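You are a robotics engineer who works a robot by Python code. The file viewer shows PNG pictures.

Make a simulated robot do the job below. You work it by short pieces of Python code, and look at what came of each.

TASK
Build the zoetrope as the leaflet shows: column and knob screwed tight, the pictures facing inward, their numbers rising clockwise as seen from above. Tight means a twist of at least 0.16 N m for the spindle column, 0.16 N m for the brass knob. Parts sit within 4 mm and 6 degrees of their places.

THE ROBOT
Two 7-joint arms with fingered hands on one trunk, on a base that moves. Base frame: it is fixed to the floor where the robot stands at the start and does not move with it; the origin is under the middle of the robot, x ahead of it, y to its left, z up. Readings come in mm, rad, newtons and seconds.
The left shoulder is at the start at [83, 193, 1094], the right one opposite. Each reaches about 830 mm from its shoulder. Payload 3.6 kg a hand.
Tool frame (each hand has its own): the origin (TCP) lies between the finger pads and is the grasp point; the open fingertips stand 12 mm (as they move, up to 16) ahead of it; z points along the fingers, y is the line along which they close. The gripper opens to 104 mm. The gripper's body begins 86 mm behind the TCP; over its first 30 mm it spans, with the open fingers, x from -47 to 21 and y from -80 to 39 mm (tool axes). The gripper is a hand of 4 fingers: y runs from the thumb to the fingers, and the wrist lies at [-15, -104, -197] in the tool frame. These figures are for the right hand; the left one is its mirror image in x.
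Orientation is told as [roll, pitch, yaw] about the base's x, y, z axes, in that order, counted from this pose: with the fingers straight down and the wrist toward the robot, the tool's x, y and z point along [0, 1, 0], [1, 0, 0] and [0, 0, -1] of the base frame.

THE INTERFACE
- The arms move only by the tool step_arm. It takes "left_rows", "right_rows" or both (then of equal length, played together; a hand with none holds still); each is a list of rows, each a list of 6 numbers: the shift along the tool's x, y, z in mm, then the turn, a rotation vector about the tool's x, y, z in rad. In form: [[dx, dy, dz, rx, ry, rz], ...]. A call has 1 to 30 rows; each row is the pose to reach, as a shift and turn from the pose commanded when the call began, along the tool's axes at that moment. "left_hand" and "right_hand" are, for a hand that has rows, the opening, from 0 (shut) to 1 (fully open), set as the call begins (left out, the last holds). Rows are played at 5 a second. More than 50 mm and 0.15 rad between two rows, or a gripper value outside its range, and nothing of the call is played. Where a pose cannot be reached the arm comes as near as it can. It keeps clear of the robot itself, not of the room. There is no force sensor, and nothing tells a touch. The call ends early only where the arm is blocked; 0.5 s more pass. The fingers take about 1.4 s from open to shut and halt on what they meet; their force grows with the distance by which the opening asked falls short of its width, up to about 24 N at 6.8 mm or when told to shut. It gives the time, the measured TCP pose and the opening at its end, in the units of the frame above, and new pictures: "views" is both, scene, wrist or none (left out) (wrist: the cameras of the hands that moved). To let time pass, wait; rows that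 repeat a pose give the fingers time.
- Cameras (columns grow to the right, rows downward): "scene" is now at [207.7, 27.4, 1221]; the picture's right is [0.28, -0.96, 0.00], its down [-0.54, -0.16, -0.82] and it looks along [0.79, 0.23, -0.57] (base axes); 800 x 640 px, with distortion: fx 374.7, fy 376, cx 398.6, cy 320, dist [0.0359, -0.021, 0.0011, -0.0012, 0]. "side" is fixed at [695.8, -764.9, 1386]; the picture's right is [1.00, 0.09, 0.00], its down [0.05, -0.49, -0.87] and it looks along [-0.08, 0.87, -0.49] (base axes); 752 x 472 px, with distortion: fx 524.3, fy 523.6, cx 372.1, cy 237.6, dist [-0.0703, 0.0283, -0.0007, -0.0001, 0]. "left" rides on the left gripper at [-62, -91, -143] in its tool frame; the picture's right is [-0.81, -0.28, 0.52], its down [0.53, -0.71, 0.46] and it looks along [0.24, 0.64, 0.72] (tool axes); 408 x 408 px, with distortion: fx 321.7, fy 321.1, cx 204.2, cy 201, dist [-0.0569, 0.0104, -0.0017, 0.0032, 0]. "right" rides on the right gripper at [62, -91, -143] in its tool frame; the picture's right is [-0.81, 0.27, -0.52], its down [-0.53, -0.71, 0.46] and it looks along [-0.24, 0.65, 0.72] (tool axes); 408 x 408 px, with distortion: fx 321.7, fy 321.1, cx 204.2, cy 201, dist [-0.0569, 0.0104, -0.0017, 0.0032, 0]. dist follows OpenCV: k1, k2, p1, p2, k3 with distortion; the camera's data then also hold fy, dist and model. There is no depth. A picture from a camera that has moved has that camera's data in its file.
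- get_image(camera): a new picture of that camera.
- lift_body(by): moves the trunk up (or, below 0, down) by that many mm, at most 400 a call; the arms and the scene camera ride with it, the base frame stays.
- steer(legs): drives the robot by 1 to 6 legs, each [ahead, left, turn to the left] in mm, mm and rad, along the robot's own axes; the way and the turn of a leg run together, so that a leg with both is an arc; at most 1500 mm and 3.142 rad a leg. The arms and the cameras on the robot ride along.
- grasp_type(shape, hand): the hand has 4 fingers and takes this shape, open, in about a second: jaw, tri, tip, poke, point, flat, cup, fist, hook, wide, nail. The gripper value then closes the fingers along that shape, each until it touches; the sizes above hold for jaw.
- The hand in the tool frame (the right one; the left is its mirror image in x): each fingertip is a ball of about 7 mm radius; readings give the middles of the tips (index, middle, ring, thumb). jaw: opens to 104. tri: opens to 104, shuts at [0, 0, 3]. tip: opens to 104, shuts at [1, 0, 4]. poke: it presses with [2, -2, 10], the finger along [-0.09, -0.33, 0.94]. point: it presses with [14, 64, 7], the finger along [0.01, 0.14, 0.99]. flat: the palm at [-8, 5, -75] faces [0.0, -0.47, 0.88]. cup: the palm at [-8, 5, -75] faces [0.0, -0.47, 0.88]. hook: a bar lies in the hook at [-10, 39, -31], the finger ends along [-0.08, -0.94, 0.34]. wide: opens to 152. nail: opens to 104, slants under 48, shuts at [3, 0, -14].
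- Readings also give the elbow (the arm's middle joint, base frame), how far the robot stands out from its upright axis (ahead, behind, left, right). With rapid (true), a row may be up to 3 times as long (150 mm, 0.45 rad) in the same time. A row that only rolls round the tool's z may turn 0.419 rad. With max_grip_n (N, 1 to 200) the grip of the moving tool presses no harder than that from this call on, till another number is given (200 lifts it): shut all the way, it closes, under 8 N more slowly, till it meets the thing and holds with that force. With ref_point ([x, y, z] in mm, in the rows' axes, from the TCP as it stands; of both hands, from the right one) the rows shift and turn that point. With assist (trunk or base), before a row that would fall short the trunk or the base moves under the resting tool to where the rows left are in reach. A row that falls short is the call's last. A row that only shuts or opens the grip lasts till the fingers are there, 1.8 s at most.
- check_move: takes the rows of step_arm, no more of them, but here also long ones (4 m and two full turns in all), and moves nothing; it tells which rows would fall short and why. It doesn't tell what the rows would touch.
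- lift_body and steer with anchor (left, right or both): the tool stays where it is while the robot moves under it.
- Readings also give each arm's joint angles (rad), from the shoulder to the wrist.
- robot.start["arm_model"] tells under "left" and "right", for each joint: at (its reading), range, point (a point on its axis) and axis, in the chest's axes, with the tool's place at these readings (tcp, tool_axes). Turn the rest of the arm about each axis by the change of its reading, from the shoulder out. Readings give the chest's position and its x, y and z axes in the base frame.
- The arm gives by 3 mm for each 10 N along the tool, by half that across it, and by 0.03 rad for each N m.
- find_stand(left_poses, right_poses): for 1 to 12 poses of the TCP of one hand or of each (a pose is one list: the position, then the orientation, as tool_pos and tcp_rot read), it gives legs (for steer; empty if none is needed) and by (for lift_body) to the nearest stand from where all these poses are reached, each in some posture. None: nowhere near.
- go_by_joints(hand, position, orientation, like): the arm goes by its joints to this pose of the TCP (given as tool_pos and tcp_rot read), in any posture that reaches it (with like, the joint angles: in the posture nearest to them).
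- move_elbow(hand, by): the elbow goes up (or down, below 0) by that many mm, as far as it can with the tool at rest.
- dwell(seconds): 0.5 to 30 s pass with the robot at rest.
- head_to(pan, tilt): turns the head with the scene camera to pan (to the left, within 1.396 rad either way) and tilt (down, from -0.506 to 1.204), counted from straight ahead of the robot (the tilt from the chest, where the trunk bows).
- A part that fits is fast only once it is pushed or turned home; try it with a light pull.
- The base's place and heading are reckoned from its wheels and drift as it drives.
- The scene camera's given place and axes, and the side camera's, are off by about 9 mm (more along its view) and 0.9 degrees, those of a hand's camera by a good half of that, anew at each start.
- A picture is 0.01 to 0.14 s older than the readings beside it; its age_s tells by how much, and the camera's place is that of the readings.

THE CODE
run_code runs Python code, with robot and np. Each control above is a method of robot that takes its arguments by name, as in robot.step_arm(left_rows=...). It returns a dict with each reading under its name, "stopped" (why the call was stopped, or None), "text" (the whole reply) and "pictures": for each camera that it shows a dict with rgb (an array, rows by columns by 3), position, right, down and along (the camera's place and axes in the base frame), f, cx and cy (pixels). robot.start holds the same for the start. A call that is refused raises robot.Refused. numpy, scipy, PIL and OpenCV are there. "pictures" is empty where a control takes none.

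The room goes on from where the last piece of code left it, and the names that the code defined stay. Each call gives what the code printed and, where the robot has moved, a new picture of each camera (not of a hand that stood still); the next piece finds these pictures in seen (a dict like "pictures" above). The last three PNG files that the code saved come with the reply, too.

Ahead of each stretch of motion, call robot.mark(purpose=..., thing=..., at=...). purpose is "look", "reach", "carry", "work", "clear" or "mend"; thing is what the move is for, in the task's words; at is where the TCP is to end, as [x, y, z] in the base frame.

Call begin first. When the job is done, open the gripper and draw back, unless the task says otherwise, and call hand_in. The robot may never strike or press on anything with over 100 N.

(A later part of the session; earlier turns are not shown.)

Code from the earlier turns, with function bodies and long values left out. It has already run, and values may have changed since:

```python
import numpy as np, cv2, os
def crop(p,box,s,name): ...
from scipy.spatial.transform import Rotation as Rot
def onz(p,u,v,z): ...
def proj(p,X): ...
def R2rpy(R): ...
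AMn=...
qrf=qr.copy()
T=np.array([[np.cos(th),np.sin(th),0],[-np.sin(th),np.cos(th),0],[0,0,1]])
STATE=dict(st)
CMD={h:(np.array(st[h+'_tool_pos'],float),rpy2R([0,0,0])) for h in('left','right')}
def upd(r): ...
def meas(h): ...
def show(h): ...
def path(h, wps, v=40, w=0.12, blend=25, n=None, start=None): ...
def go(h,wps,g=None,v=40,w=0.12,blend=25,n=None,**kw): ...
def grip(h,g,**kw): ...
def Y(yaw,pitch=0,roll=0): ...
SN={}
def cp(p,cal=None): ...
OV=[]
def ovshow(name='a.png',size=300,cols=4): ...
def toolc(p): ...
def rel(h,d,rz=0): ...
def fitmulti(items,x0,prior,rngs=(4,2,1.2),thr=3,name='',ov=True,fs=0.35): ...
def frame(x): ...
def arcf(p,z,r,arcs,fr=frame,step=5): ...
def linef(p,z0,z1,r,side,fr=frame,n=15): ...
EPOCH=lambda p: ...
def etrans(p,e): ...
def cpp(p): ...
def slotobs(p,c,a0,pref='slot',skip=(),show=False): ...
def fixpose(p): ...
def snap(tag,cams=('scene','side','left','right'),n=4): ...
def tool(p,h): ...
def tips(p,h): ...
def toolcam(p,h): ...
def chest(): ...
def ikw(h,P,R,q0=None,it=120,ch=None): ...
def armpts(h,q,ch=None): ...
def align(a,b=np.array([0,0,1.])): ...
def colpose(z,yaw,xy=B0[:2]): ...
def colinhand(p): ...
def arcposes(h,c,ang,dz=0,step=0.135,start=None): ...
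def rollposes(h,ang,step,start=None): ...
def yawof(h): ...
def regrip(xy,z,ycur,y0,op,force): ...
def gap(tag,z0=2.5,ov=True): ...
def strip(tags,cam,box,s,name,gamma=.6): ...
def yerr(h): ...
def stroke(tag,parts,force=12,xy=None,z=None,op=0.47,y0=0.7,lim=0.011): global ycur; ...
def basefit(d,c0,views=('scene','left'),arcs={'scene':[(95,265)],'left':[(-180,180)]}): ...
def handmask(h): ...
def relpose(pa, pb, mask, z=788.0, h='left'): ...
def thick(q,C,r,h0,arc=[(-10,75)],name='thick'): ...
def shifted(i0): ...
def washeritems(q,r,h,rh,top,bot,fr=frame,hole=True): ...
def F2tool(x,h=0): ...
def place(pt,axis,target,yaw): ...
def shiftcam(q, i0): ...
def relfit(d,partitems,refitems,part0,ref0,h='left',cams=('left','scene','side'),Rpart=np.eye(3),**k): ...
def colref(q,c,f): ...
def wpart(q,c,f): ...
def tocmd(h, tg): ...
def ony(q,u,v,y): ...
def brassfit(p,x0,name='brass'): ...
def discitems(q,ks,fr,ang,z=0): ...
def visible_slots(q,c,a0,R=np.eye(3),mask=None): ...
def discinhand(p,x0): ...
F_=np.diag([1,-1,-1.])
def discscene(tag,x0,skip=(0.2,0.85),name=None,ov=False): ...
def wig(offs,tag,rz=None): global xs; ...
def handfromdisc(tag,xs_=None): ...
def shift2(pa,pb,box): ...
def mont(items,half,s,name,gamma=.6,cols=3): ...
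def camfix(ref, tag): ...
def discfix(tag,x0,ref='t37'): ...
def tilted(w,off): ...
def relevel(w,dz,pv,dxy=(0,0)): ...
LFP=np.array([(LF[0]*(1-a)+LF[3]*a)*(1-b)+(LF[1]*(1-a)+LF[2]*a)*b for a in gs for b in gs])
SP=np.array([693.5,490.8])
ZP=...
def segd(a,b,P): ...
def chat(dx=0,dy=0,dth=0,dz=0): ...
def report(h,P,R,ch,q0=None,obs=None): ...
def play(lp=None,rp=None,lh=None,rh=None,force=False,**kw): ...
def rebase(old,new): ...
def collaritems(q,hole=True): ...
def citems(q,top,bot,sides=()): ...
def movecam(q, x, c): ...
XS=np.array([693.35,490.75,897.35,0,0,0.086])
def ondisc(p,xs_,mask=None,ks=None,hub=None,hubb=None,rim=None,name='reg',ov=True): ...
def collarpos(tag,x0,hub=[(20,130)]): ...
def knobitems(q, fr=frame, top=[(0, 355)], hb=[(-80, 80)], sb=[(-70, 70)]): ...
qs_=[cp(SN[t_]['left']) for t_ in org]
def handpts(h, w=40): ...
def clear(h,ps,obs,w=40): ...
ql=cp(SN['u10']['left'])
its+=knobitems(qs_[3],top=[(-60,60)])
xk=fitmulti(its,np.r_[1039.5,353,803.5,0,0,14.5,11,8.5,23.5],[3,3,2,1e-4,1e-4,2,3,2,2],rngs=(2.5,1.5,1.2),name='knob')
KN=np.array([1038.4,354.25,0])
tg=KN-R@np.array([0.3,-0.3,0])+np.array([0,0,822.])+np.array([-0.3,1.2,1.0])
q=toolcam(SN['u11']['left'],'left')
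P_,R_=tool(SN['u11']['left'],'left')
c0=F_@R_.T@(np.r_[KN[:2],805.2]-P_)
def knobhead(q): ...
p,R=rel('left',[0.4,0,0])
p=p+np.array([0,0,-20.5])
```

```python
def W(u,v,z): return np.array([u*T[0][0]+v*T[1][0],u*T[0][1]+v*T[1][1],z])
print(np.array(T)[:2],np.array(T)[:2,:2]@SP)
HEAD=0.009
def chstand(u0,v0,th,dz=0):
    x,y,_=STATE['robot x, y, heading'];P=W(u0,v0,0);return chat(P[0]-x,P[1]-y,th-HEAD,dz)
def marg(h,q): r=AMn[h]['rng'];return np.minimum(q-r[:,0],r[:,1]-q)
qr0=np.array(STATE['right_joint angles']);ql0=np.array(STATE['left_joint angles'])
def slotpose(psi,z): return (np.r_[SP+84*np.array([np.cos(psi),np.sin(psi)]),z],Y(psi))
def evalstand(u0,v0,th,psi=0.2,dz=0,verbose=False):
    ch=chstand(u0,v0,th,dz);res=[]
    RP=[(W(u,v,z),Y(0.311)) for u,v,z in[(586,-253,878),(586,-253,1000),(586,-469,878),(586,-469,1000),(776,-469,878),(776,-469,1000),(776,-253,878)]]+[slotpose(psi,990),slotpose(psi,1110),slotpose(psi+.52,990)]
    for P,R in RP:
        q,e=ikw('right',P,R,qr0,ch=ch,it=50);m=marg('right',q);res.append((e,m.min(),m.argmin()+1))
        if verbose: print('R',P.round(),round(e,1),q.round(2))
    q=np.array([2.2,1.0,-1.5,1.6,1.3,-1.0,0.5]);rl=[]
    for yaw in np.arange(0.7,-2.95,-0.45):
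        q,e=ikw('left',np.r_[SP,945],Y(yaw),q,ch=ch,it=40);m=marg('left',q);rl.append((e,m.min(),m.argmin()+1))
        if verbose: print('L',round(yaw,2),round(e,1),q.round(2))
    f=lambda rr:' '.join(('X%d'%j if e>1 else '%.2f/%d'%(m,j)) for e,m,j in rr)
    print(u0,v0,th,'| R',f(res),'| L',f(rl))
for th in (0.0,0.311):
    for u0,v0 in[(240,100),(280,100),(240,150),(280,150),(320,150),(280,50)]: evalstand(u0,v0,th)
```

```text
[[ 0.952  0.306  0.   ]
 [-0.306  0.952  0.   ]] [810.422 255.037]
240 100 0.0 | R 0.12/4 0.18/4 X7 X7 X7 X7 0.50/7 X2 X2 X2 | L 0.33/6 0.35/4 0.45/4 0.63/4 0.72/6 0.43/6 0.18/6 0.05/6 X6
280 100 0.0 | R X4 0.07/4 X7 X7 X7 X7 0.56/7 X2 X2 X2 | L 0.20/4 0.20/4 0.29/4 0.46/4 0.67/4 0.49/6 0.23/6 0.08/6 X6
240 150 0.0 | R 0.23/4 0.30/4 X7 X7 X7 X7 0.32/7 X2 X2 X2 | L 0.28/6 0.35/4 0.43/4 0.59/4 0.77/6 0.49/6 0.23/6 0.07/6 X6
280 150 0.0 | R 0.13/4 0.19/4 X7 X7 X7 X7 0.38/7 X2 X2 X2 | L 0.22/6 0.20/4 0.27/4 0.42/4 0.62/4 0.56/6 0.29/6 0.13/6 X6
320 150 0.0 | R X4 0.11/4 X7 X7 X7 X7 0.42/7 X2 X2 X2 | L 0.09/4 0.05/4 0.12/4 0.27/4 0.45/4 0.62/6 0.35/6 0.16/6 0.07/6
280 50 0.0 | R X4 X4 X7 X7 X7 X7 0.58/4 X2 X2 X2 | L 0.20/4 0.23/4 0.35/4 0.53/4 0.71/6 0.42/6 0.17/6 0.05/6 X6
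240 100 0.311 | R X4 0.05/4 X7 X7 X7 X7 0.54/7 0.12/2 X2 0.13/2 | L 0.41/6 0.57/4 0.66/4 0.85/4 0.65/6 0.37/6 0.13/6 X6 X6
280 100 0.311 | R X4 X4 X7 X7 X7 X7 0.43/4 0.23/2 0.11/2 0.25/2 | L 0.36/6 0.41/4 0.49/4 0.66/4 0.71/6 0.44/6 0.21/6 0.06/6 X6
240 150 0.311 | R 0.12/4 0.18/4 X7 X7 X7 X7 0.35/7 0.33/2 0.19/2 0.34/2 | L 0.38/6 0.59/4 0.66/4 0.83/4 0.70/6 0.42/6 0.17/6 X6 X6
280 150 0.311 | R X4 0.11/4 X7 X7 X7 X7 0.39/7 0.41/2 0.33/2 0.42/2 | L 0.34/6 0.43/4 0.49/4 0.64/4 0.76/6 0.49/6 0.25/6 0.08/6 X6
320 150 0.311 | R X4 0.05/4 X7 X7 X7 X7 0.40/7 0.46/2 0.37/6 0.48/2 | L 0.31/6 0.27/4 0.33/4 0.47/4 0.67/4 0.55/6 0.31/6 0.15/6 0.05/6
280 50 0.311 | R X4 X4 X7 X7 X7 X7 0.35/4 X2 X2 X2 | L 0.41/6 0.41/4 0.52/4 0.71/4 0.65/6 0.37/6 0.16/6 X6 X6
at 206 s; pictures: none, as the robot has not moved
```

```python
qr0=np.array([2.2,0.8,-1.5,1.7,1.3,-1.1,0.5])
for th in (0.15,0.311,0.45):
    for u0,v0 in[(200,130),(240,130),(200,170),(240,170),(280,170),(240,200),(280,200)]: evalstand(u0,v0,th,psi=0.311)
print(qrf if 'qrf' in globals() else None)
```

```text
200 130 0.15 | R 0.22/4 0.28/4 0.93/2 0.73/6 0.62/4 0.48/4 0.93/4 X2 X2 X2 | L 0.40/6 0.62/4 0.71/4 0.88/6 0.66/6 0.37/6 0.11/6 X6 X7
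240 130 0.15 | R 0.11/4 0.18/4 0.81/2 0.72/6 0.93/4 0.72/1 0.75/4 X2 X2 X2 | L 0.34/6 0.45/4 0.53/4 0.70/4 0.72/6 0.44/6 0.20/6 0.05/6 X6
200 170 0.15 | R 0.33/4 0.39/4 0.96/1 0.70/6 X4 X4 0.94/1 X2 X2 X2 | L 0.37/6 0.64/4 0.71/4 0.87/1 0.70/6 0.41/6 0.14/6 X4 X4
240 170 0.15 | R 0.22/4 0.28/4 0.87/2 0.69/6 0.60/4 0.44/4 0.85/4 0.11/2 X2 0.09/2 | L 0.32/6 0.47/4 0.53/4 0.69/4 0.76/6 0.48/6 0.23/6 0.05/6 X6
280 170 0.15 | R 0.13/4 0.20/4 0.75/2 0.68/6 0.89/4 0.71/1 0.69/4 0.23/2 0.12/2 0.23/2 | L 0.28/6 0.32/4 0.37/4 0.51/4 0.72/4 0.55/6 0.30/6 0.13/6 X6
240 200 0.15 | R 0.31/4 0.37/4 0.89/5 0.66/6 X4 X4 0.93/4 0.22/2 0.05/2 0.21/2 | L 0.32/6 0.50/4 0.55/4 0.69/4 0.78/6 0.51/6 0.25/6 0.06/6 X6
280 200 0.15 | R 0.23/4 0.29/4 0.81/2 0.65/6 0.61/4 0.46/4 0.77/4 0.33/2 0.24/2 0.33/2 | L 0.29/6 0.35/4 0.38/4 0.52/4 0.72/4 0.58/6 0.32/6 0.15/6 X6
200 130 0.311 | R 0.16/4 0.22/4 0.69/2 0.71/6 0.81/4 0.69/1 0.81/4 0.05/2 X2 X2 | L 0.45/6 0.70/6 0.82/1 0.86/6 0.62/6 0.32/6 X6 X6 X6
240 130 0.311 | R 0.06/4 0.13/4 0.57/2 0.63/2 0.96/1 0.72/1 0.64/4 0.26/2 0.08/2 0.26/2 | L 0.39/6 0.58/4 0.66/4 0.83/4 0.68/6 0.40/6 0.16/6 X6 X6
200 170 0.311 | R 0.27/4 0.33/4 0.75/2 0.67/6 0.30/4 X4 0.91/4 0.28/2 X2 0.26/2 | L 0.42/6 0.68/6 0.81/1 0.88/1 0.66/6 0.36/6 X6 X6 X6
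240 170 0.311 | R 0.18/4 0.24/4 0.63/2 0.66/6 0.76/4 0.65/4 0.74/4 0.40/2 0.29/2 0.40/2 | L 0.37/6 0.61/4 0.67/4 0.83/4 0.72/6 0.44/6 0.18/6 X6 X6
280 170 0.311 | R 0.11/4 0.17/4 0.52/2 0.59/2 0.95/5 0.69/6 0.60/4 0.48/2 0.40/2 0.48/2 | L 0.33/6 0.44/4 0.49/4 0.64/4 0.78/6 0.51/6 0.27/6 0.09/6 X6
240 200 0.311 | R 0.28/4 0.34/4 0.69/2 0.62/6 0.34/4 X4 0.83/4 0.50/2 0.40/2 0.50/2 | L 0.36/6 0.62/6 0.68/4 0.83/4 0.74/6 0.47/6 0.20/6 X6 X6
280 200 0.311 | R 0.21/4 0.27/4 0.58/2 0.61/6 0.73/4 0.62/4 0.68/4 0.54/6 0.44/6 0.58/2 | L 0.33/6 0.48/4 0.51/4 0.65/4 0.80/6 0.54/6 0.29/6 0.09/6 X6
200 130 0.45 | R 0.13/4 0.20/4 0.49/2 0.55/2 0.88/4 0.69/1 0.73/4 0.40/2 0.16/2 0.40/2 | L 0.49/6 0.73/6 0.83/1 0.84/6 0.59/6 0.24/6 X6 X6 X6
240 130 0.45 | R X4 0.11/4 0.37/2 0.44/2 0.92/1 0.70/6 0.58/4 0.50/2 0.39/2 0.51/2 | L 0.43/6 0.69/6 0.78/4 0.87/6 0.65/6 0.36/6 0.07/6 X6 X6
200 170 0.45 | R 0.25/4 0.31/4 0.56/2 0.62/2 0.48/4 0.20/4 0.83/4 0.55/2 0.41/2 0.55/2 | L 0.47/6 0.71/6 0.82/1 0.84/2 0.62/6 0.28/6 X6 X6 X6
240 170 0.45 | R 0.17/4 0.24/4 0.44/2 0.51/2 0.81/4 0.65/6 0.68/4 0.55/6 0.44/6 0.64/2 | L 0.41/6 0.67/6 0.79/4 0.87/1 0.68/6 0.40/6 0.08/6 X6 X6
280 170 0.45 | R 0.10/2 0.18/4 0.34/2 0.41/2 0.87/1 0.65/6 0.55/4 0.49/6 0.39/6 0.70/2 | L 0.38/6 0.56/4 0.61/4 0.77/4 0.74/6 0.47/6 0.22/6 X6 X6
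240 200 0.45 | R 0.25/2 0.33/2 0.51/2 0.58/2 0.45/4 X4 0.77/4 0.55/6 0.44/6 0.71/1 | L 0.40/6 0.65/6 0.79/1 0.86/1 0.71/6 0.42/6 0.06/6 X6 X6
280 200 0.45 | R 0.10/2 0.21/2 0.41/2 0.48/2 0.76/4 0.60/6 0.64/4 0.49/6 0.38/6 0.70/1 | L 0.37/6 0.60/4 0.63/4 0.78/4 0.77/6 0.50/6 0.24/6 X6 X6
[ 2.091  0.651 -0.93   1.911  1.095 -1.88   1.004]
at 206 s; pictures: none, as the robot has not moved
```

```python
OV.clear()
q=toolcam(SN['u12']['left'],'left');P_,R_=tool(SN['u12']['left'],'left');c0=F_@R_.T@(np.r_[KN[:2],805.2]-P_);print(c0)
it=lambda q:knobitems(q,top=[(100,270)],hb=[(-45,85)],sb=[(-15,55)])
xk12=fitmulti(it(q),np.r_[c0,0,0,14.55,11,8.2,25.2],[3,3,.01,1e-4,1e-4,.5,1,1,.01],rngs=(2,1.2),name='knob')
q=toolcam(SN['u14']['left'],'left');it2=lambda q:knobitems(q,top=[(100,235)],hb=[(15,85)],sb=[(20,55)])
xk14=fitmulti(it2(q),xk12,[2,2,.3,.01,.01,.01,.01,.01,.01],rngs=(2,1.2),name='knob');ovshow('a.png',500)
p,R=CMD['left']
wps=[(p+np.array([-8,5,45.]),R),((990,420,935),Y(-1.05)),((900,490,985),Y(-0.9)),((840,500,995),Y(-0.9))]
ps=path('left',wps,v=36,blend=35);print(len(ps),clear('left',ps[1:],dict(leaf=LFP,zoe=ZP),25))
play(lp=ps)
x,y,_=STATE['robot x, y, heading'];tgt=W(275,190,0);dth=0.311-HEAD;d=Rot.from_euler('z',-HEAD).as_matrix()[:2,:2]@(tgt[:2]-np.array([x,y]))
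A=np.array([[np.sin(dth),-(1-np.cos(dth))],[1-np.cos(dth),np.sin(dth)]])/dth;leg=np.linalg.solve(A,d);print(tgt,d,leg)
before={h:meas(h) for h in CMD};old=[x,y,HEAD]
r=upd(robot.steer(legs=[[leg[0],leg[1],dth]]));print(r['text'])
```

```text
[-0.441  0.236  3.1  ]
knob [-0.401  0.105  3.1   -0.     0.    14.591 11.129  8.583 25.2  ] +- [0.173 0.308 0.017 0.    0.    0.244 0.876 0.267 0.017] inl 33/47 md 0.22
knob [ 0.263  0.766  3.209 -0.002 -0.001 14.592 11.129  8.583 25.2  ] +- [0.237 0.477 0.541 0.017 0.012 0.017 0.017 0.017 0.017] inl 21/30 md 0.14
11 {'leaf': 35, 'zoe': 92, 'wall': 30}
left pos [839.  497.9 995. ] rpy [-0.001 -0.002 -0.901] err [-1.  -2.1  0. ] [-0.002 -0.001 -0.001] w 23.3 q [ 2.27  1.18 -1.42  1.92  1.81 -1.16 -0.15]
[203.666 265.038   0.   ] [-138.888  -27.513] [-141.985   -6.331]
clock: 210.3
left_tool_pos: [615.5, 608.4, 993.9]
left_tcp_rot: [-0.001, 0.002, -0.589]
left_width: 23.5
left_shape: tri
left_fingertips: [[-8.3, 16.8, 3.1], [9.4, 18.2, 3.3], [25.5, -5.1, -65.2], [0.4, -20.9, 3.3]]
left_joint angles: [2.274, 1.173, -1.424, 1.925, 1.798, -1.164, -0.136]
left_elbow: [270.8, 774.8, 1118.4]
right_tool_pos: [576.7, 314.0, 1011.0]
right_tcp_rot: [0.0, 0.008, 0.548]
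right_width: 47.6
right_shape: tri
right_fingertips: [[7.8, 30.8, 4.4], [-9.4, 31.4, 4.2], [-25.0, -7.1, -55.0], [0.3, -31.8, 3.3]]
right_joint angles: [2.403, 0.754, -1.309, 2.51, -1.744, 1.648, -1.63]
right_elbow: [623.9, -10.4, 1167.7]
trunk travel left (down, up): [-329.0, 207.0]
robot x, y, heading: [201.4, 261.5, 0.307]
stands out: [557.0, 278.0, 537.0, 454.0]
chest position: [263.9, 279.8, 1109.4]
chest axes: [[0.8, 0.2586, -0.5414], [-0.3076, 0.9515, 0.0], [0.5152, 0.1665, 0.8408]]
head pan, tilt: [0.353, 0.799]
at 210 s; pictures: scene, right, left, side, a.png
```

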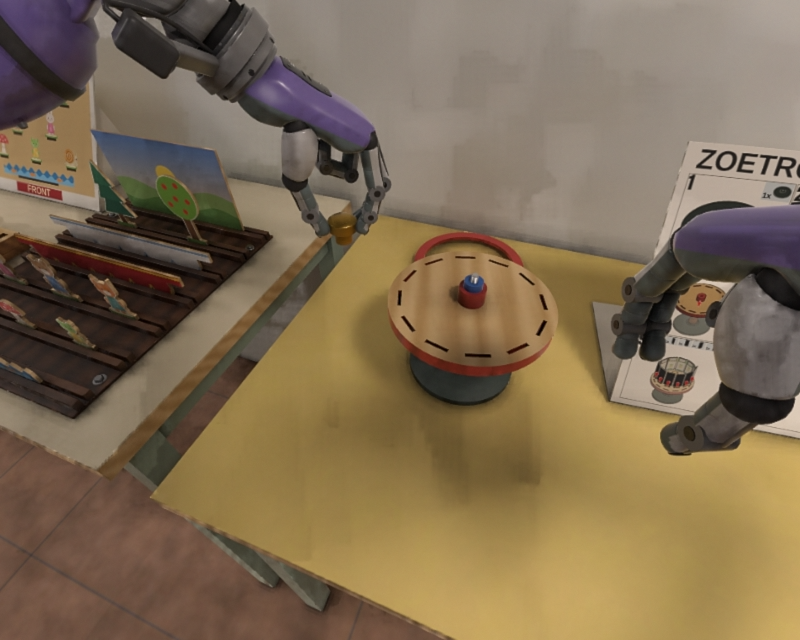

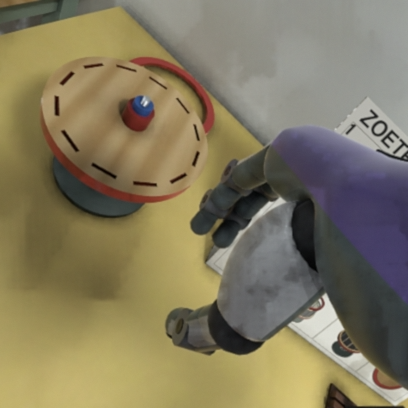

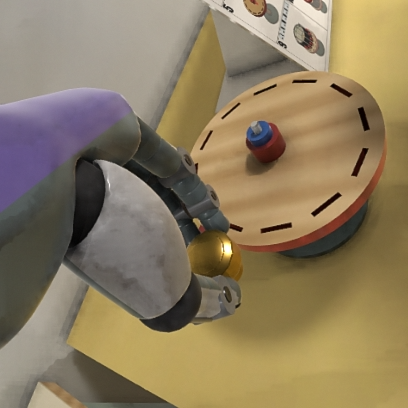

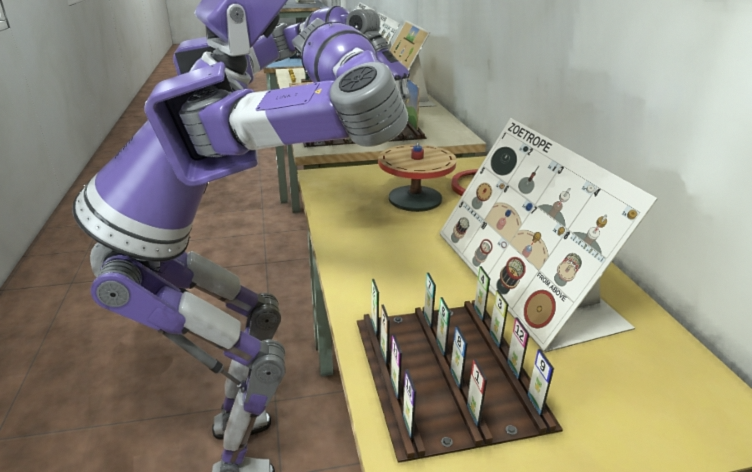

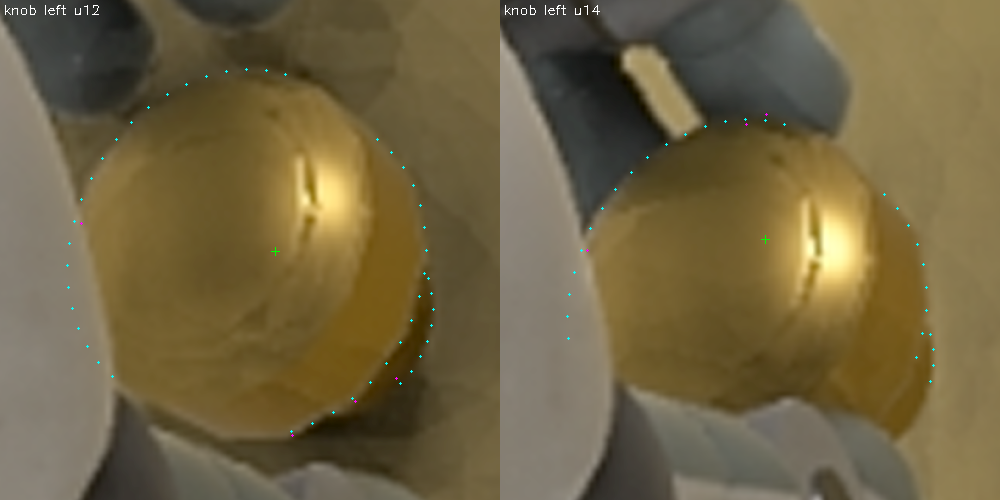

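```python
HEAD=0.3127;rebase(old,[201.4,261.5,HEAD]);show('left');show('right')
snap('v0');OV.clear()
def discfit(p,x0,ks=None,mask=None,name='disc',ov=True,rngs=(5,2.5,1.2)):
    q=cp(p);ks=visible_slots(q,np.array(x0[:3]),x0[5],np.eye(3),mask) if ks is None else ks
    return fitmulti(discitems(q,ks,frame,lambda x:x[5]),x0,[3,3,3,.02,.02,.05],name=name+' '+p['cam'],rngs=rngs,ov=ov)
xv=discfit(SN['v0']['scene'],XS);xv=discfit(SN['v0']['scene'],xv,ov=False)
discfit(SN['v0']['left'],xv,mask=handmask('left'));discfit(SN['v0']['right'],xv,mask=handmask('right'))
ovshow('a.png',450);crop(SN['v0']['scene'],(305,190,385,260),10,'b.png');crop(SN['v0']['left'],(235,110,295,170),12,'c.png')
```

```text
left pos [615.5 608.4 993.9] rpy [-0.001  0.002 -0.589] err [ 0.8  1.3 -1.1] [0.    0.002 0.007] w 23.5 q [ 2.27  1.17 -1.42  1.92  1.8  -1.16 -0.14]
right pos [ 576.7  314.  1011. ] rpy [0.    0.008 0.548] err [-0.3  0.4 -0.9] [-0.006  0.004  0.   ] w 47.6 q [ 2.4   0.75 -1.31  2.51 -1.74  1.65 -1.63]
disc scene [692.881 489.823 897.29    0.      0.001   0.088] +- [0.317 0.143 0.311 0.002 0.002 0.001] inl 240/240 md 0.10
disc scene [692.861 489.811 897.309   0.      0.002   0.088] +- [0.316 0.143 0.31  0.002 0.002 0.001] inl 240/240 md 0.10
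disc left [693.248 490.042 897.547   0.      0.002   0.088] +- [0.202 0.215 0.362 0.002 0.002 0.001] inl 160/160 md 0.09
disc right [692.51  488.32  896.341   0.      0.001   0.087] +- [0.236 0.21  0.306 0.002 0.002 0.001] inl 220/220 md 0.11
at 210 s; pictures: a.png, b.png, c.png
```

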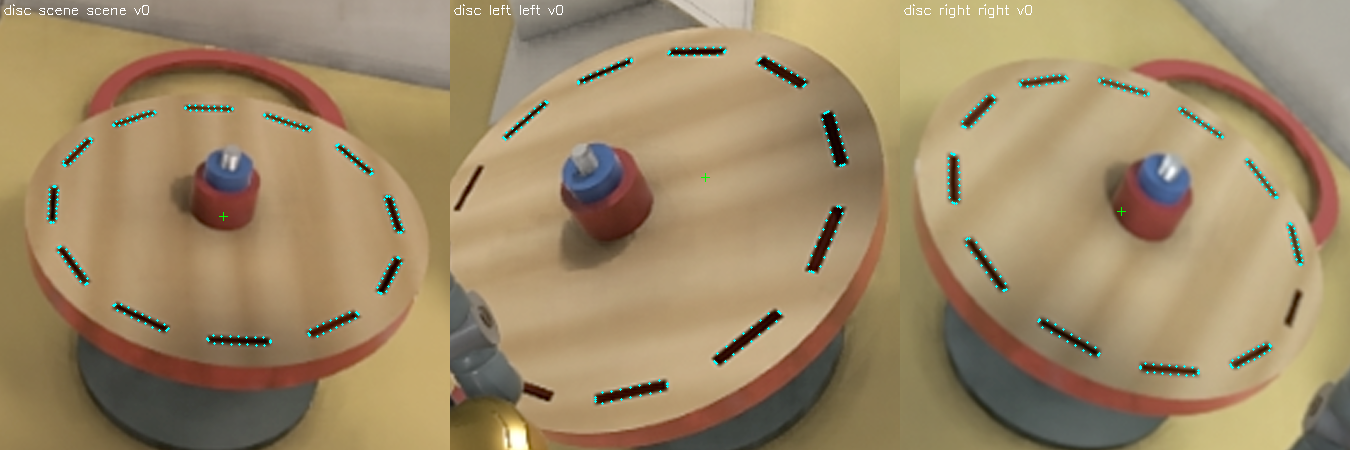

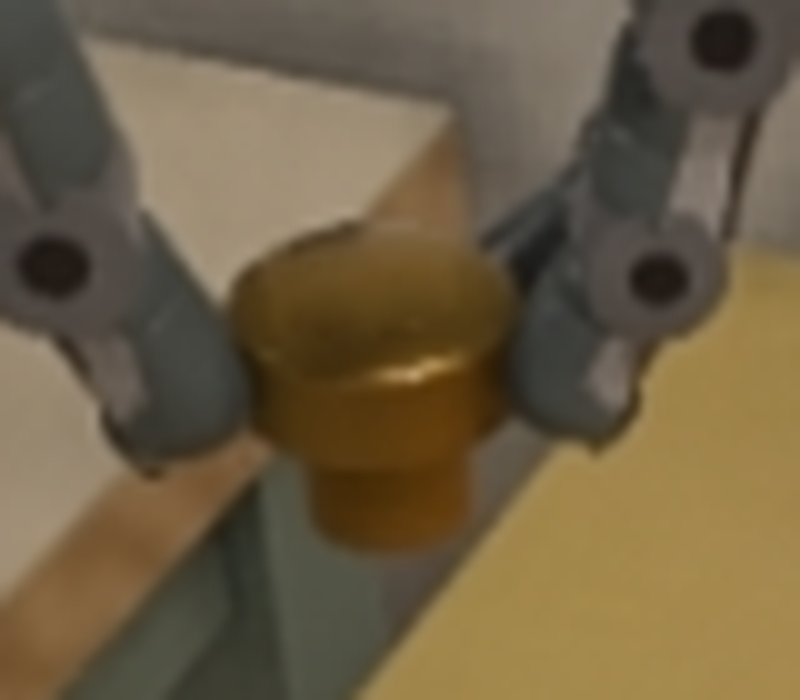

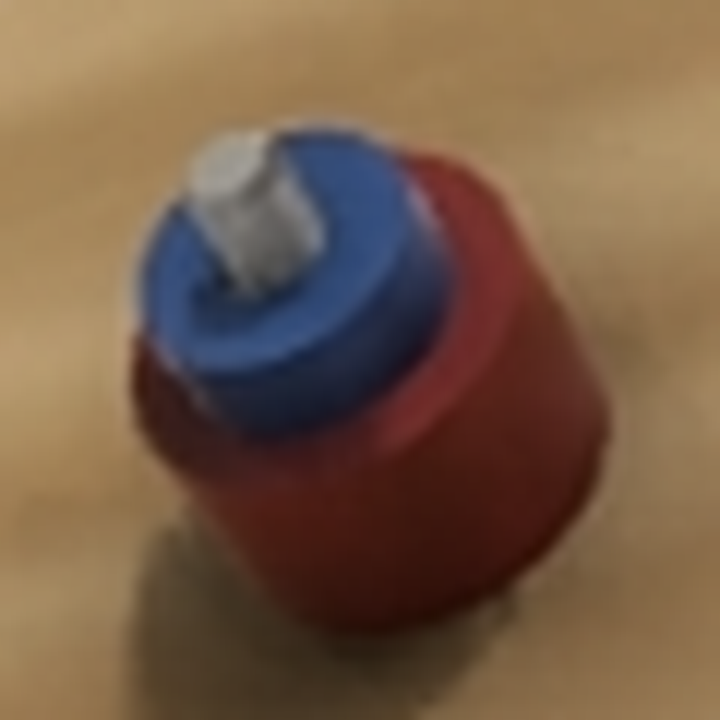

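```python
XS=np.array([692.9,489.85,897.35,0,0,0.088]);SP=XS[:2].copy()
pbk,axk=F2tool(xk14,25.2);tg=place(pbk,[0,0,1],[SP[0],SP[1],938.],-0.8);print(tg[0])
robot.mark(purpose='carry',thing='brass knob',at=[693,490,953])
go('left',[(tg[0]+np.array([0,0,22.]),tg[1]),tg],v=26,blend=14);snap('v1')
mont([('v1',c_,[SP[0],SP[1],940]) for c_ in('scene','right','left')],45,6,'a.png',gamma=.8)
```

```text
[693.174 489.136 959.991]
left pos [693.4 489.6 962. ] rpy [ 0.001  0.003 -0.789] err [0.2 0.5 2. ] [0.003 0.001 0.011] w 23.5 q [ 2.22  0.77 -1.47  1.76  1.72 -1.06 -0.12]
at 212 s; pictures: scene, left, side, a.png
```

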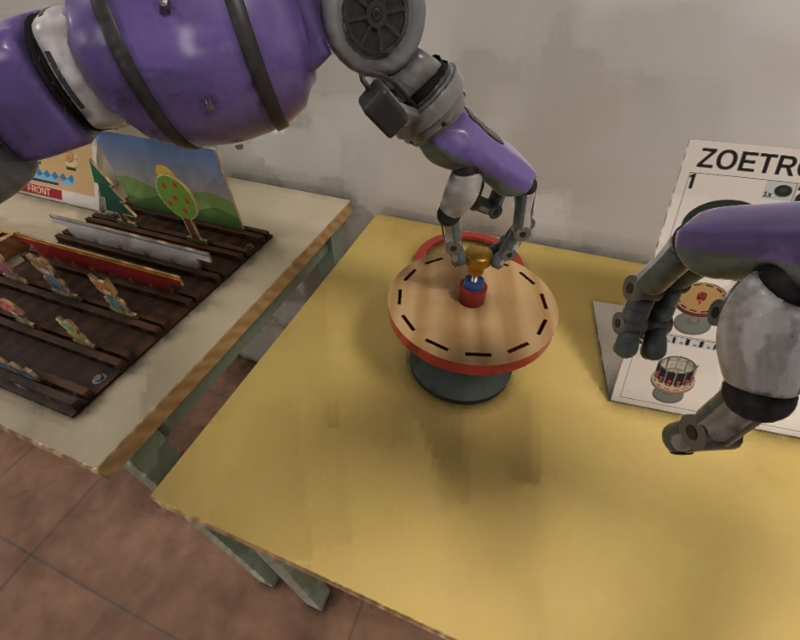

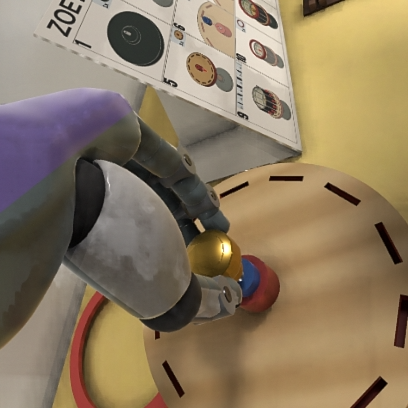

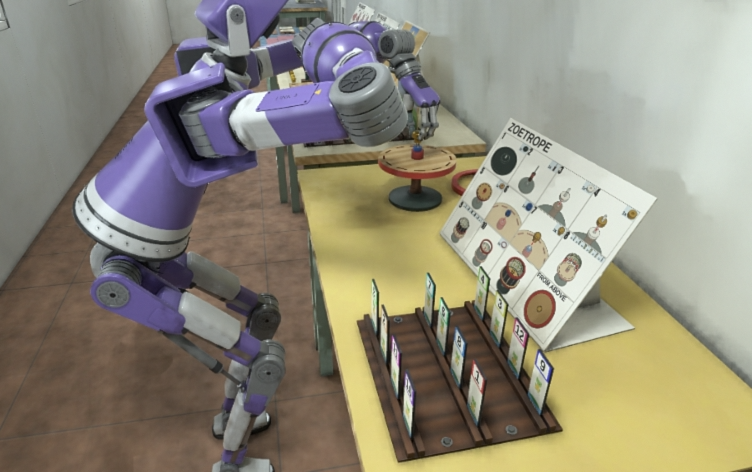

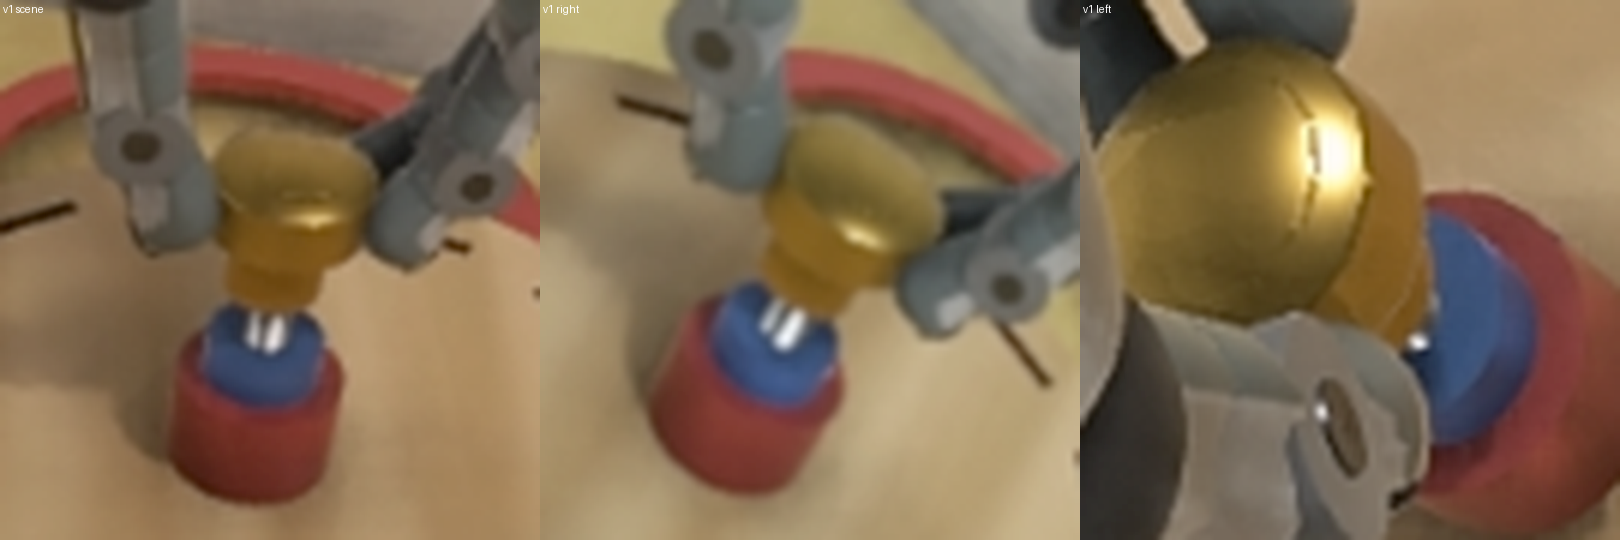

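```python
def kside(q): return [arcf(q,lambda x:-x[8],lambda x:x[7],[(-80,80)],frame,10),arcf(q,-0.8,lambda x:x[5],[(110,250)],frame,10)]+[linef(q,-18,-24,lambda x:x[7],s_,frame,5) for s_ in(1,-1)]
def knobpos(tag,x0,free=False,ks=[2,3,4,5,6,7,8,9,10]):
    qs=ondisc(SN[tag]['scene'],XS,ks=ks,hubb=[(-70,70)],ov=False);qr=ondisc(SN[tag]['right'],XS,ks=[k for k in ks if k<10],hubb=[(-70,70)],ov=False)
    ql=ondisc(SN[tag]['left'],XS,handmask('left'),hub=[(30,110)],hubb=[(10,80)],ov=False)
    its=kside(qs)+kside(qr)+knobitems(ql,top=[(110,235)],hb=[(15,85)],sb=[(20,55)])
    x=fitmulti(its,x0,[3,3,3,.02,.02]+([.3,.5,.5,1] if free else [.01]*4),rngs=(3,1.8,1.2),name='knob')
    c,Rf=frame(x);d=c-x[8]*Rf[:,2]-np.r_[XS[:2],933.8];print('bottom',d,'top',c);ovshow('a.png',450);return x,d
OV.clear();P_,R_=meas('left')
xkw,d=knobpos('v1',np.r_[P_+R_@F_@xk14[:3],0,0,xk14[5:]],True)
```

```text
reg[2, 3, 4, 5, 6, 7, 8, 9, 10] [ 0.011  0.007  0.066  0.     0.001 -0.   ] +- [0.344 0.16  0.326 0.002 0.002 0.002] inl 209/209 md 0.09
reg[2, 3, 4, 5, 6, 7, 8, 9] [ 0.572  0.651 -0.247  0.001 -0.001 -0.   ] +- [0.281 0.283 0.425 0.002 0.003 0.002] inl 184/189 md 0.13
reg[7, 8, 9] [0.855 0.566 2.479 0.004 0.003 0.   ] +- [0.204 0.158 0.508 0.004 0.005 0.002] inl 91/92 md 0.10
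knob [692.24  490.762 963.011  -0.027   0.013  14.899  11.412   8.506  25.141] +- [0.453 0.46  0.4   0.026 0.023 0.277 0.855 0.161 0.405] inl 96/113 md 0.22
bottom [-0.979  0.225  4.081] top [692.24  490.762 963.011]
at 212 s; pictures: a.png
```

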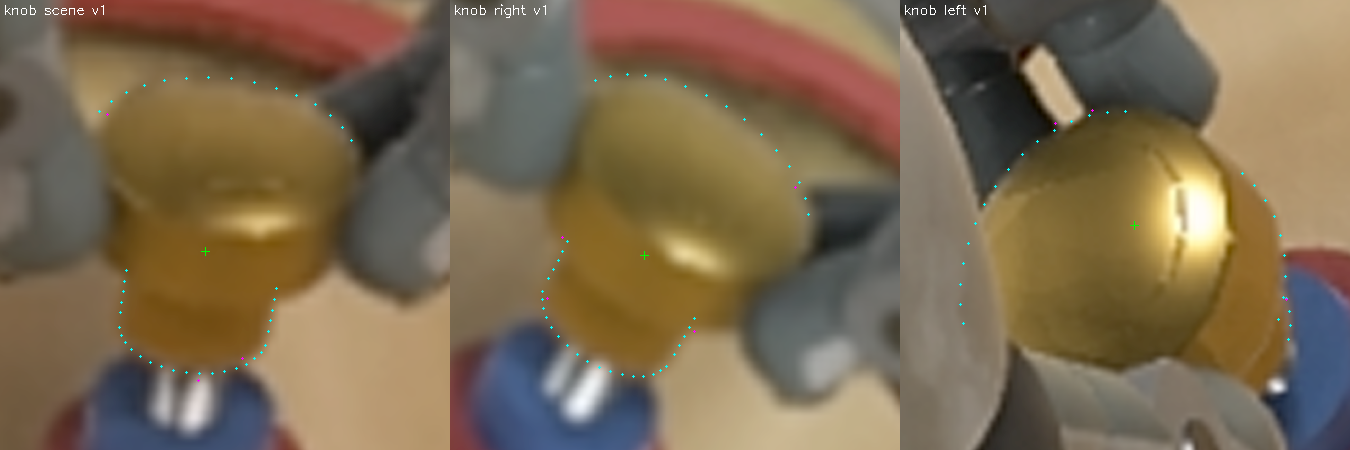

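```python
p,R=CMD['left'];mv=np.array([0.8,-0.15,-6.0]);play(lp=[(p+np.array([.8,-.15,-1.5]),R),(p+np.array([.8,-.15,-4.]),R),(p+mv,R)]);snap('v2')
xkw[3:5]=0;xkw,d=knobpos('v2',xkw+np.r_[mv,np.zeros(6)]);print(STATE['left_fingertips'])
mont([(t_,c_,[SP[0],SP[1],940]) for t_ in('v1','v2') for c_ in('scene','right','left')],40,6,'b.png',gamma=.8)
```

```text
left pos [695.  489.8 956.2] rpy [ 0.002 -0.004 -0.79 ] err [1.  0.8 2.2] [-0.002 -0.004  0.01 ] w 23.8 q [ 2.2   0.78 -1.47  1.76  1.72 -1.06 -0.13]
reg[2, 3, 4, 5, 6, 7, 8, 9, 10] [-0.025 -0.15   0.125  0.001  0.002  0.   ] +- [0.347 0.159 0.33  0.002 0.002 0.002] inl 209/209 md 0.10
reg[2, 3, 4, 5, 6, 7, 8, 9] [ 0.414  0.377  0.088 -0.    -0.002 -0.001] +- [0.281 0.279 0.429 0.003 0.003 0.002] inl 184/189 md 0.12
reg[8, 9] [ 1.329 -0.262  0.27   0.002  0.    -0.002] +- [0.358 0.241 0.752 0.005 0.005 0.003] inl 72/72 md 0.09
knob [693.782 491.55  959.933  -0.032   0.036  14.899  11.412   8.506  25.141] +- [0.387 0.295 0.256 0.019 0.019 0.017 0.017 0.017 0.017] inl 85/113 md 0.18
bottom [-0.02   0.885  1.022] top [693.782 491.55  959.933]
[[-8.3, 16.8, 3.1], [9.3, 17.3, 4.0], [25.5, -5.1, -65.2], [0.4, -20.9, 3.3]]
at 213 s; pictures: scene, left, side, a.png, b.png
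```

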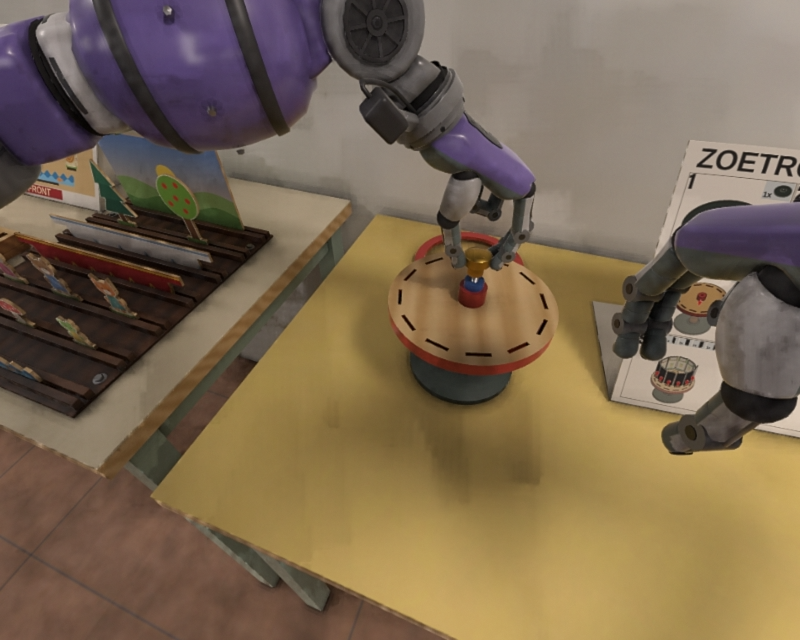

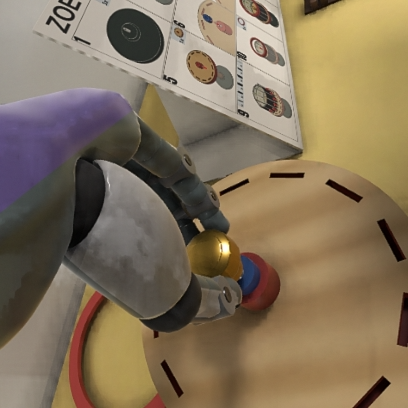

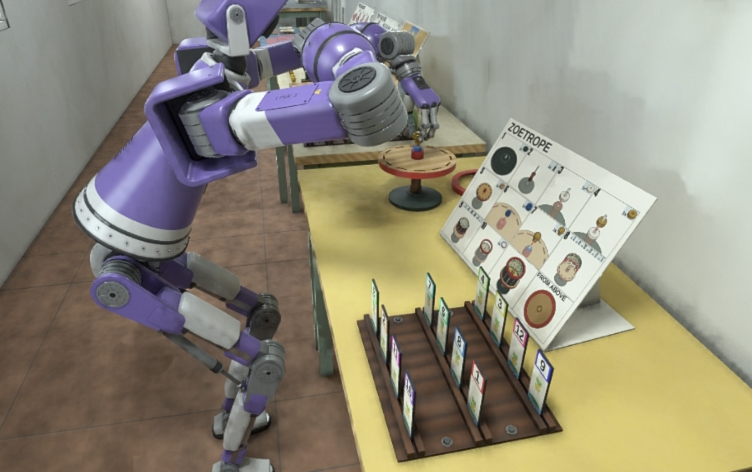

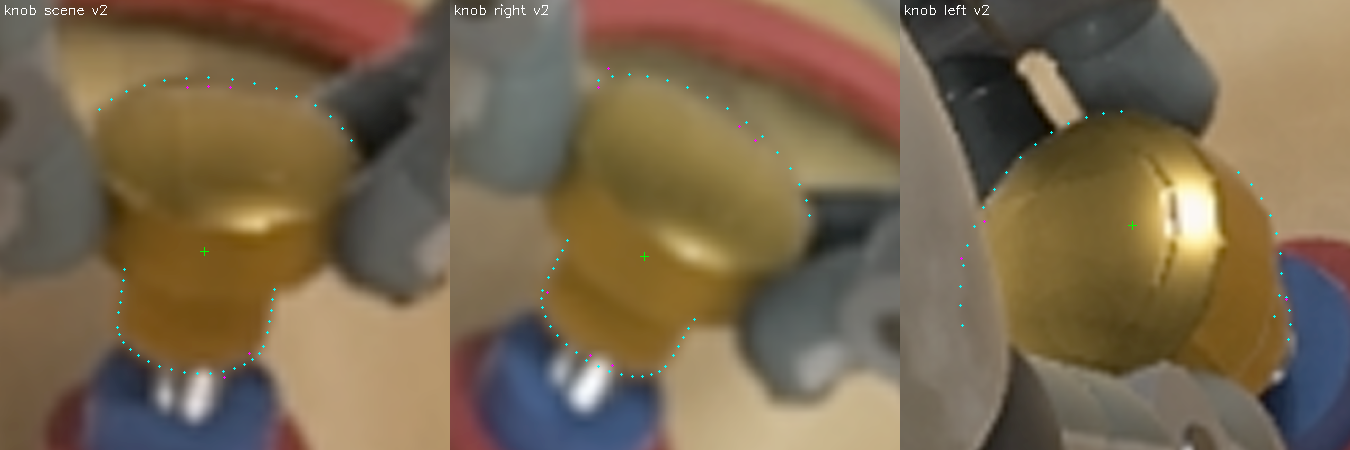

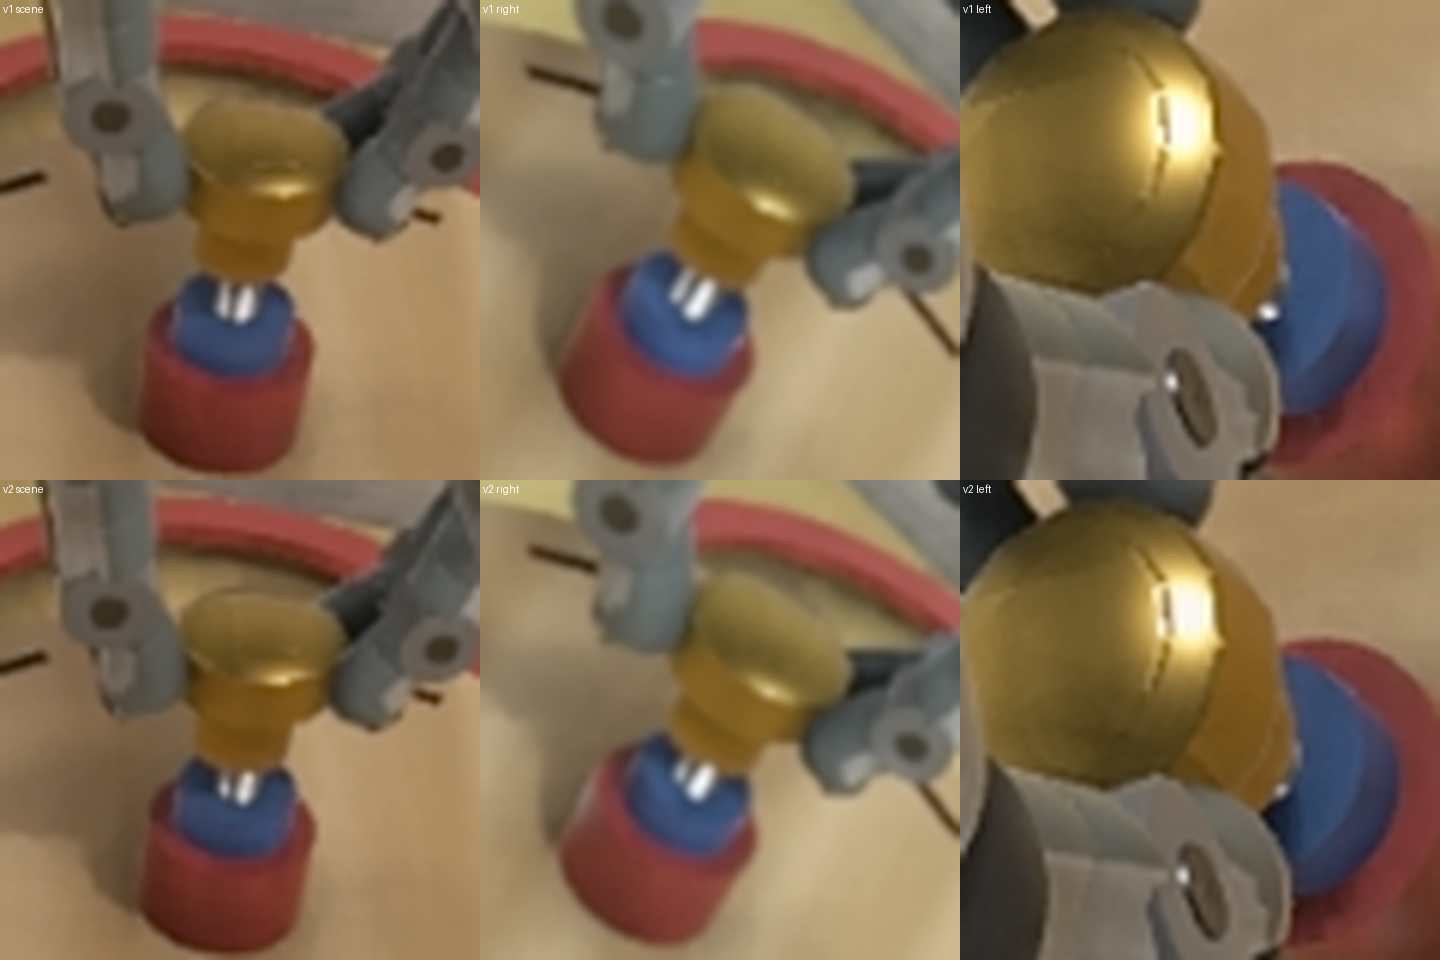

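```python
def masked(it,x0,mask=None,m=5):
    q,f=it[:2];P=f(np.array(x0,float),0);uv=proj(q,P);H,Wd=q['rgb'].shape[:2]
    ok=((P-q['position'])@q['along']>20)&(uv[:,0]>m)&(uv[:,1]>m)&(uv[:,0]<Wd-1-m)&(uv[:,1]<H-1-m)
    dirn=(P-q['position']);ok&=(dirn@q['along'])/np.linalg.norm(dirn,axis=1)>0.55
    if mask is not None: ok&=mask[np.clip(uv[:,1],0,H-1).astype(int),np.clip(uv[:,0],0,Wd-1).astype(int)]>0
    if ok.sum()<2: return None
    return (q,lambda x,d:f(x,d)[ok])+tuple(it[2:])
def ondisc2(p,xs_,mask=None,ks=range(12),hub=None,hubb=None,rim=True,name='reg',ov=False,pri=[2,2,2,.004,.004,.03],ret=False):
    q=cp(p);c=np.array(xs_[:3]);fr=lambda x:(c+x[:3],Rot.from_rotvec(x[3:6]).as_matrix())
    its=discitems(q,ks,fr,lambda x:xs_[5])
    if rim: its.append(arcf(q,0,98,[(0,357)],fr,3))
    its=[i for i in (masked(i,np.zeros(6),mask) for i in its) if i]
    if hub: its.append(arcf(q,20,15.95,hub,fr,5))
    if hubb: its.append(arcf(q,0,15.95,hubb,fr,5))
    x=fitmulti(its,np.zeros(6),pri,name=name+' '+p['cam']+' '+p['tag'],rngs=(5,2.5,1.2),ov=ov);q2=movecam(q,x,c)
    return (q2,x) if ret else q2
def truetool(q,h):
    # tool pose from a registered hand camera
    p0=[SN[t_][h] for t_ in SN if h in SN[t_]][-1];qt=toolcam(p0,h)
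    Rw=np.array([q['right'],q['down'],q['along']]).T@np.array([qt['right'],qt['down'],qt['along']]);return np.array(q['position'])-Rw@qt['position'],Rw@F_
OV.clear()
for t_ in('v0','v1','v2'):
    ql=ondisc2(SN[t_]['left'],XS,handmask('left'),hub=[(30,110)],hubb=[(10,80)],ov=True);P_,R_=truetool(ql,'left');print(t_,P_.round(2),R2rpy(R_).round(4),'knob bottom',(P_+R_@pbk-np.r_[SP,933.8]).round(2))
    if t_=='v0':
        qs0=ondisc2(SN[t_]['scene'],XS,hubb=[(-70,70)]);qr0_=ondisc2(SN[t_]['right'],XS,handmask('right'),hubb=[(-70,70)])
        xt=fitmulti([arcf(q,0,lambda x:x[5],[(100,260)],frame,15) for q in(ql,qs0,qr0_)]+[linef(q,-2,-6,3.9,s_,frame,4) for q in(ql,qs0,qr0_) for s_ in(1,-1)],np.r_[SP,934,0,0,3.2],[.3,.3,2,1e-4,1e-4,.3],rngs=(1.5,1.2),name='tip')
ovshow('a.png',400,3)
for c_,bx in(('scene',(466,262,490,277)),('right',(140,82,158,100))):
    print(c_,shift2(SN['v1'][c_],SN['v2'][c_],bx),'hub',shift2(SN['v1'][c_],SN['v2'][c_],(458,290,488,310) if c_=='scene' else (120,110,152,133)))
print('in hand',shift2(SN['v1']['left'],SN['v2']['left'],(195,228,236,276)))
```

```text
reg left v0 [0.377 0.198 0.177 0.001 0.001 0.   ] +- [0.135 0.154 0.238 0.002 0.001 0.001] inl 282/287 md 0.10
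v0 [615.   608.26 993.55] [-0.001  0.001 -0.589] knob bottom [-78.34 119.04  37.76]
reg scene v0 [ 0.078  0.015 -0.149  0.001  0.001 -0.   ] +- [0.234 0.106 0.23  0.001 0.001 0.001] inl 383/389 md 0.09
reg right v0 [-0.362 -1.519 -1.038  0.     0.    -0.001] +- [0.175 0.158 0.233 0.001 0.001 0.001] inl 360/366 md 0.11
tip [692.609 489.656 935.126   0.     -0.      3.225] +- [0.217 0.134 0.388 0.    0.    0.3  ] inl 53/57 md 0.12
reg left v1 [0.983 0.458 2.18  0.004 0.001 0.   ] +- [0.063 0.062 0.12  0.001 0.002 0.001] inl 169/176 md 0.10
v1 [692.35 489.37 959.82] [-0.001 -0.    -0.789] knob bottom [-0.84  0.21  4.03]
reg left v2 [ 1.372 -0.338  0.099  0.003 -0.    -0.001] +- [0.069 0.064 0.118 0.001 0.002 0.001] inl 161/165 md 0.10
v2 [693.63 490.29 956.1 ] [ 0.    -0.006 -0.789] knob bottom [0.54 1.06 0.31]
scene [-0.14  0.99] hub [0.21 0.08]
right [-0.    0.88] hub [ 0.45 -0.16]
in hand [-0.87 -0.52]
at 213 s; pictures: a.png
```

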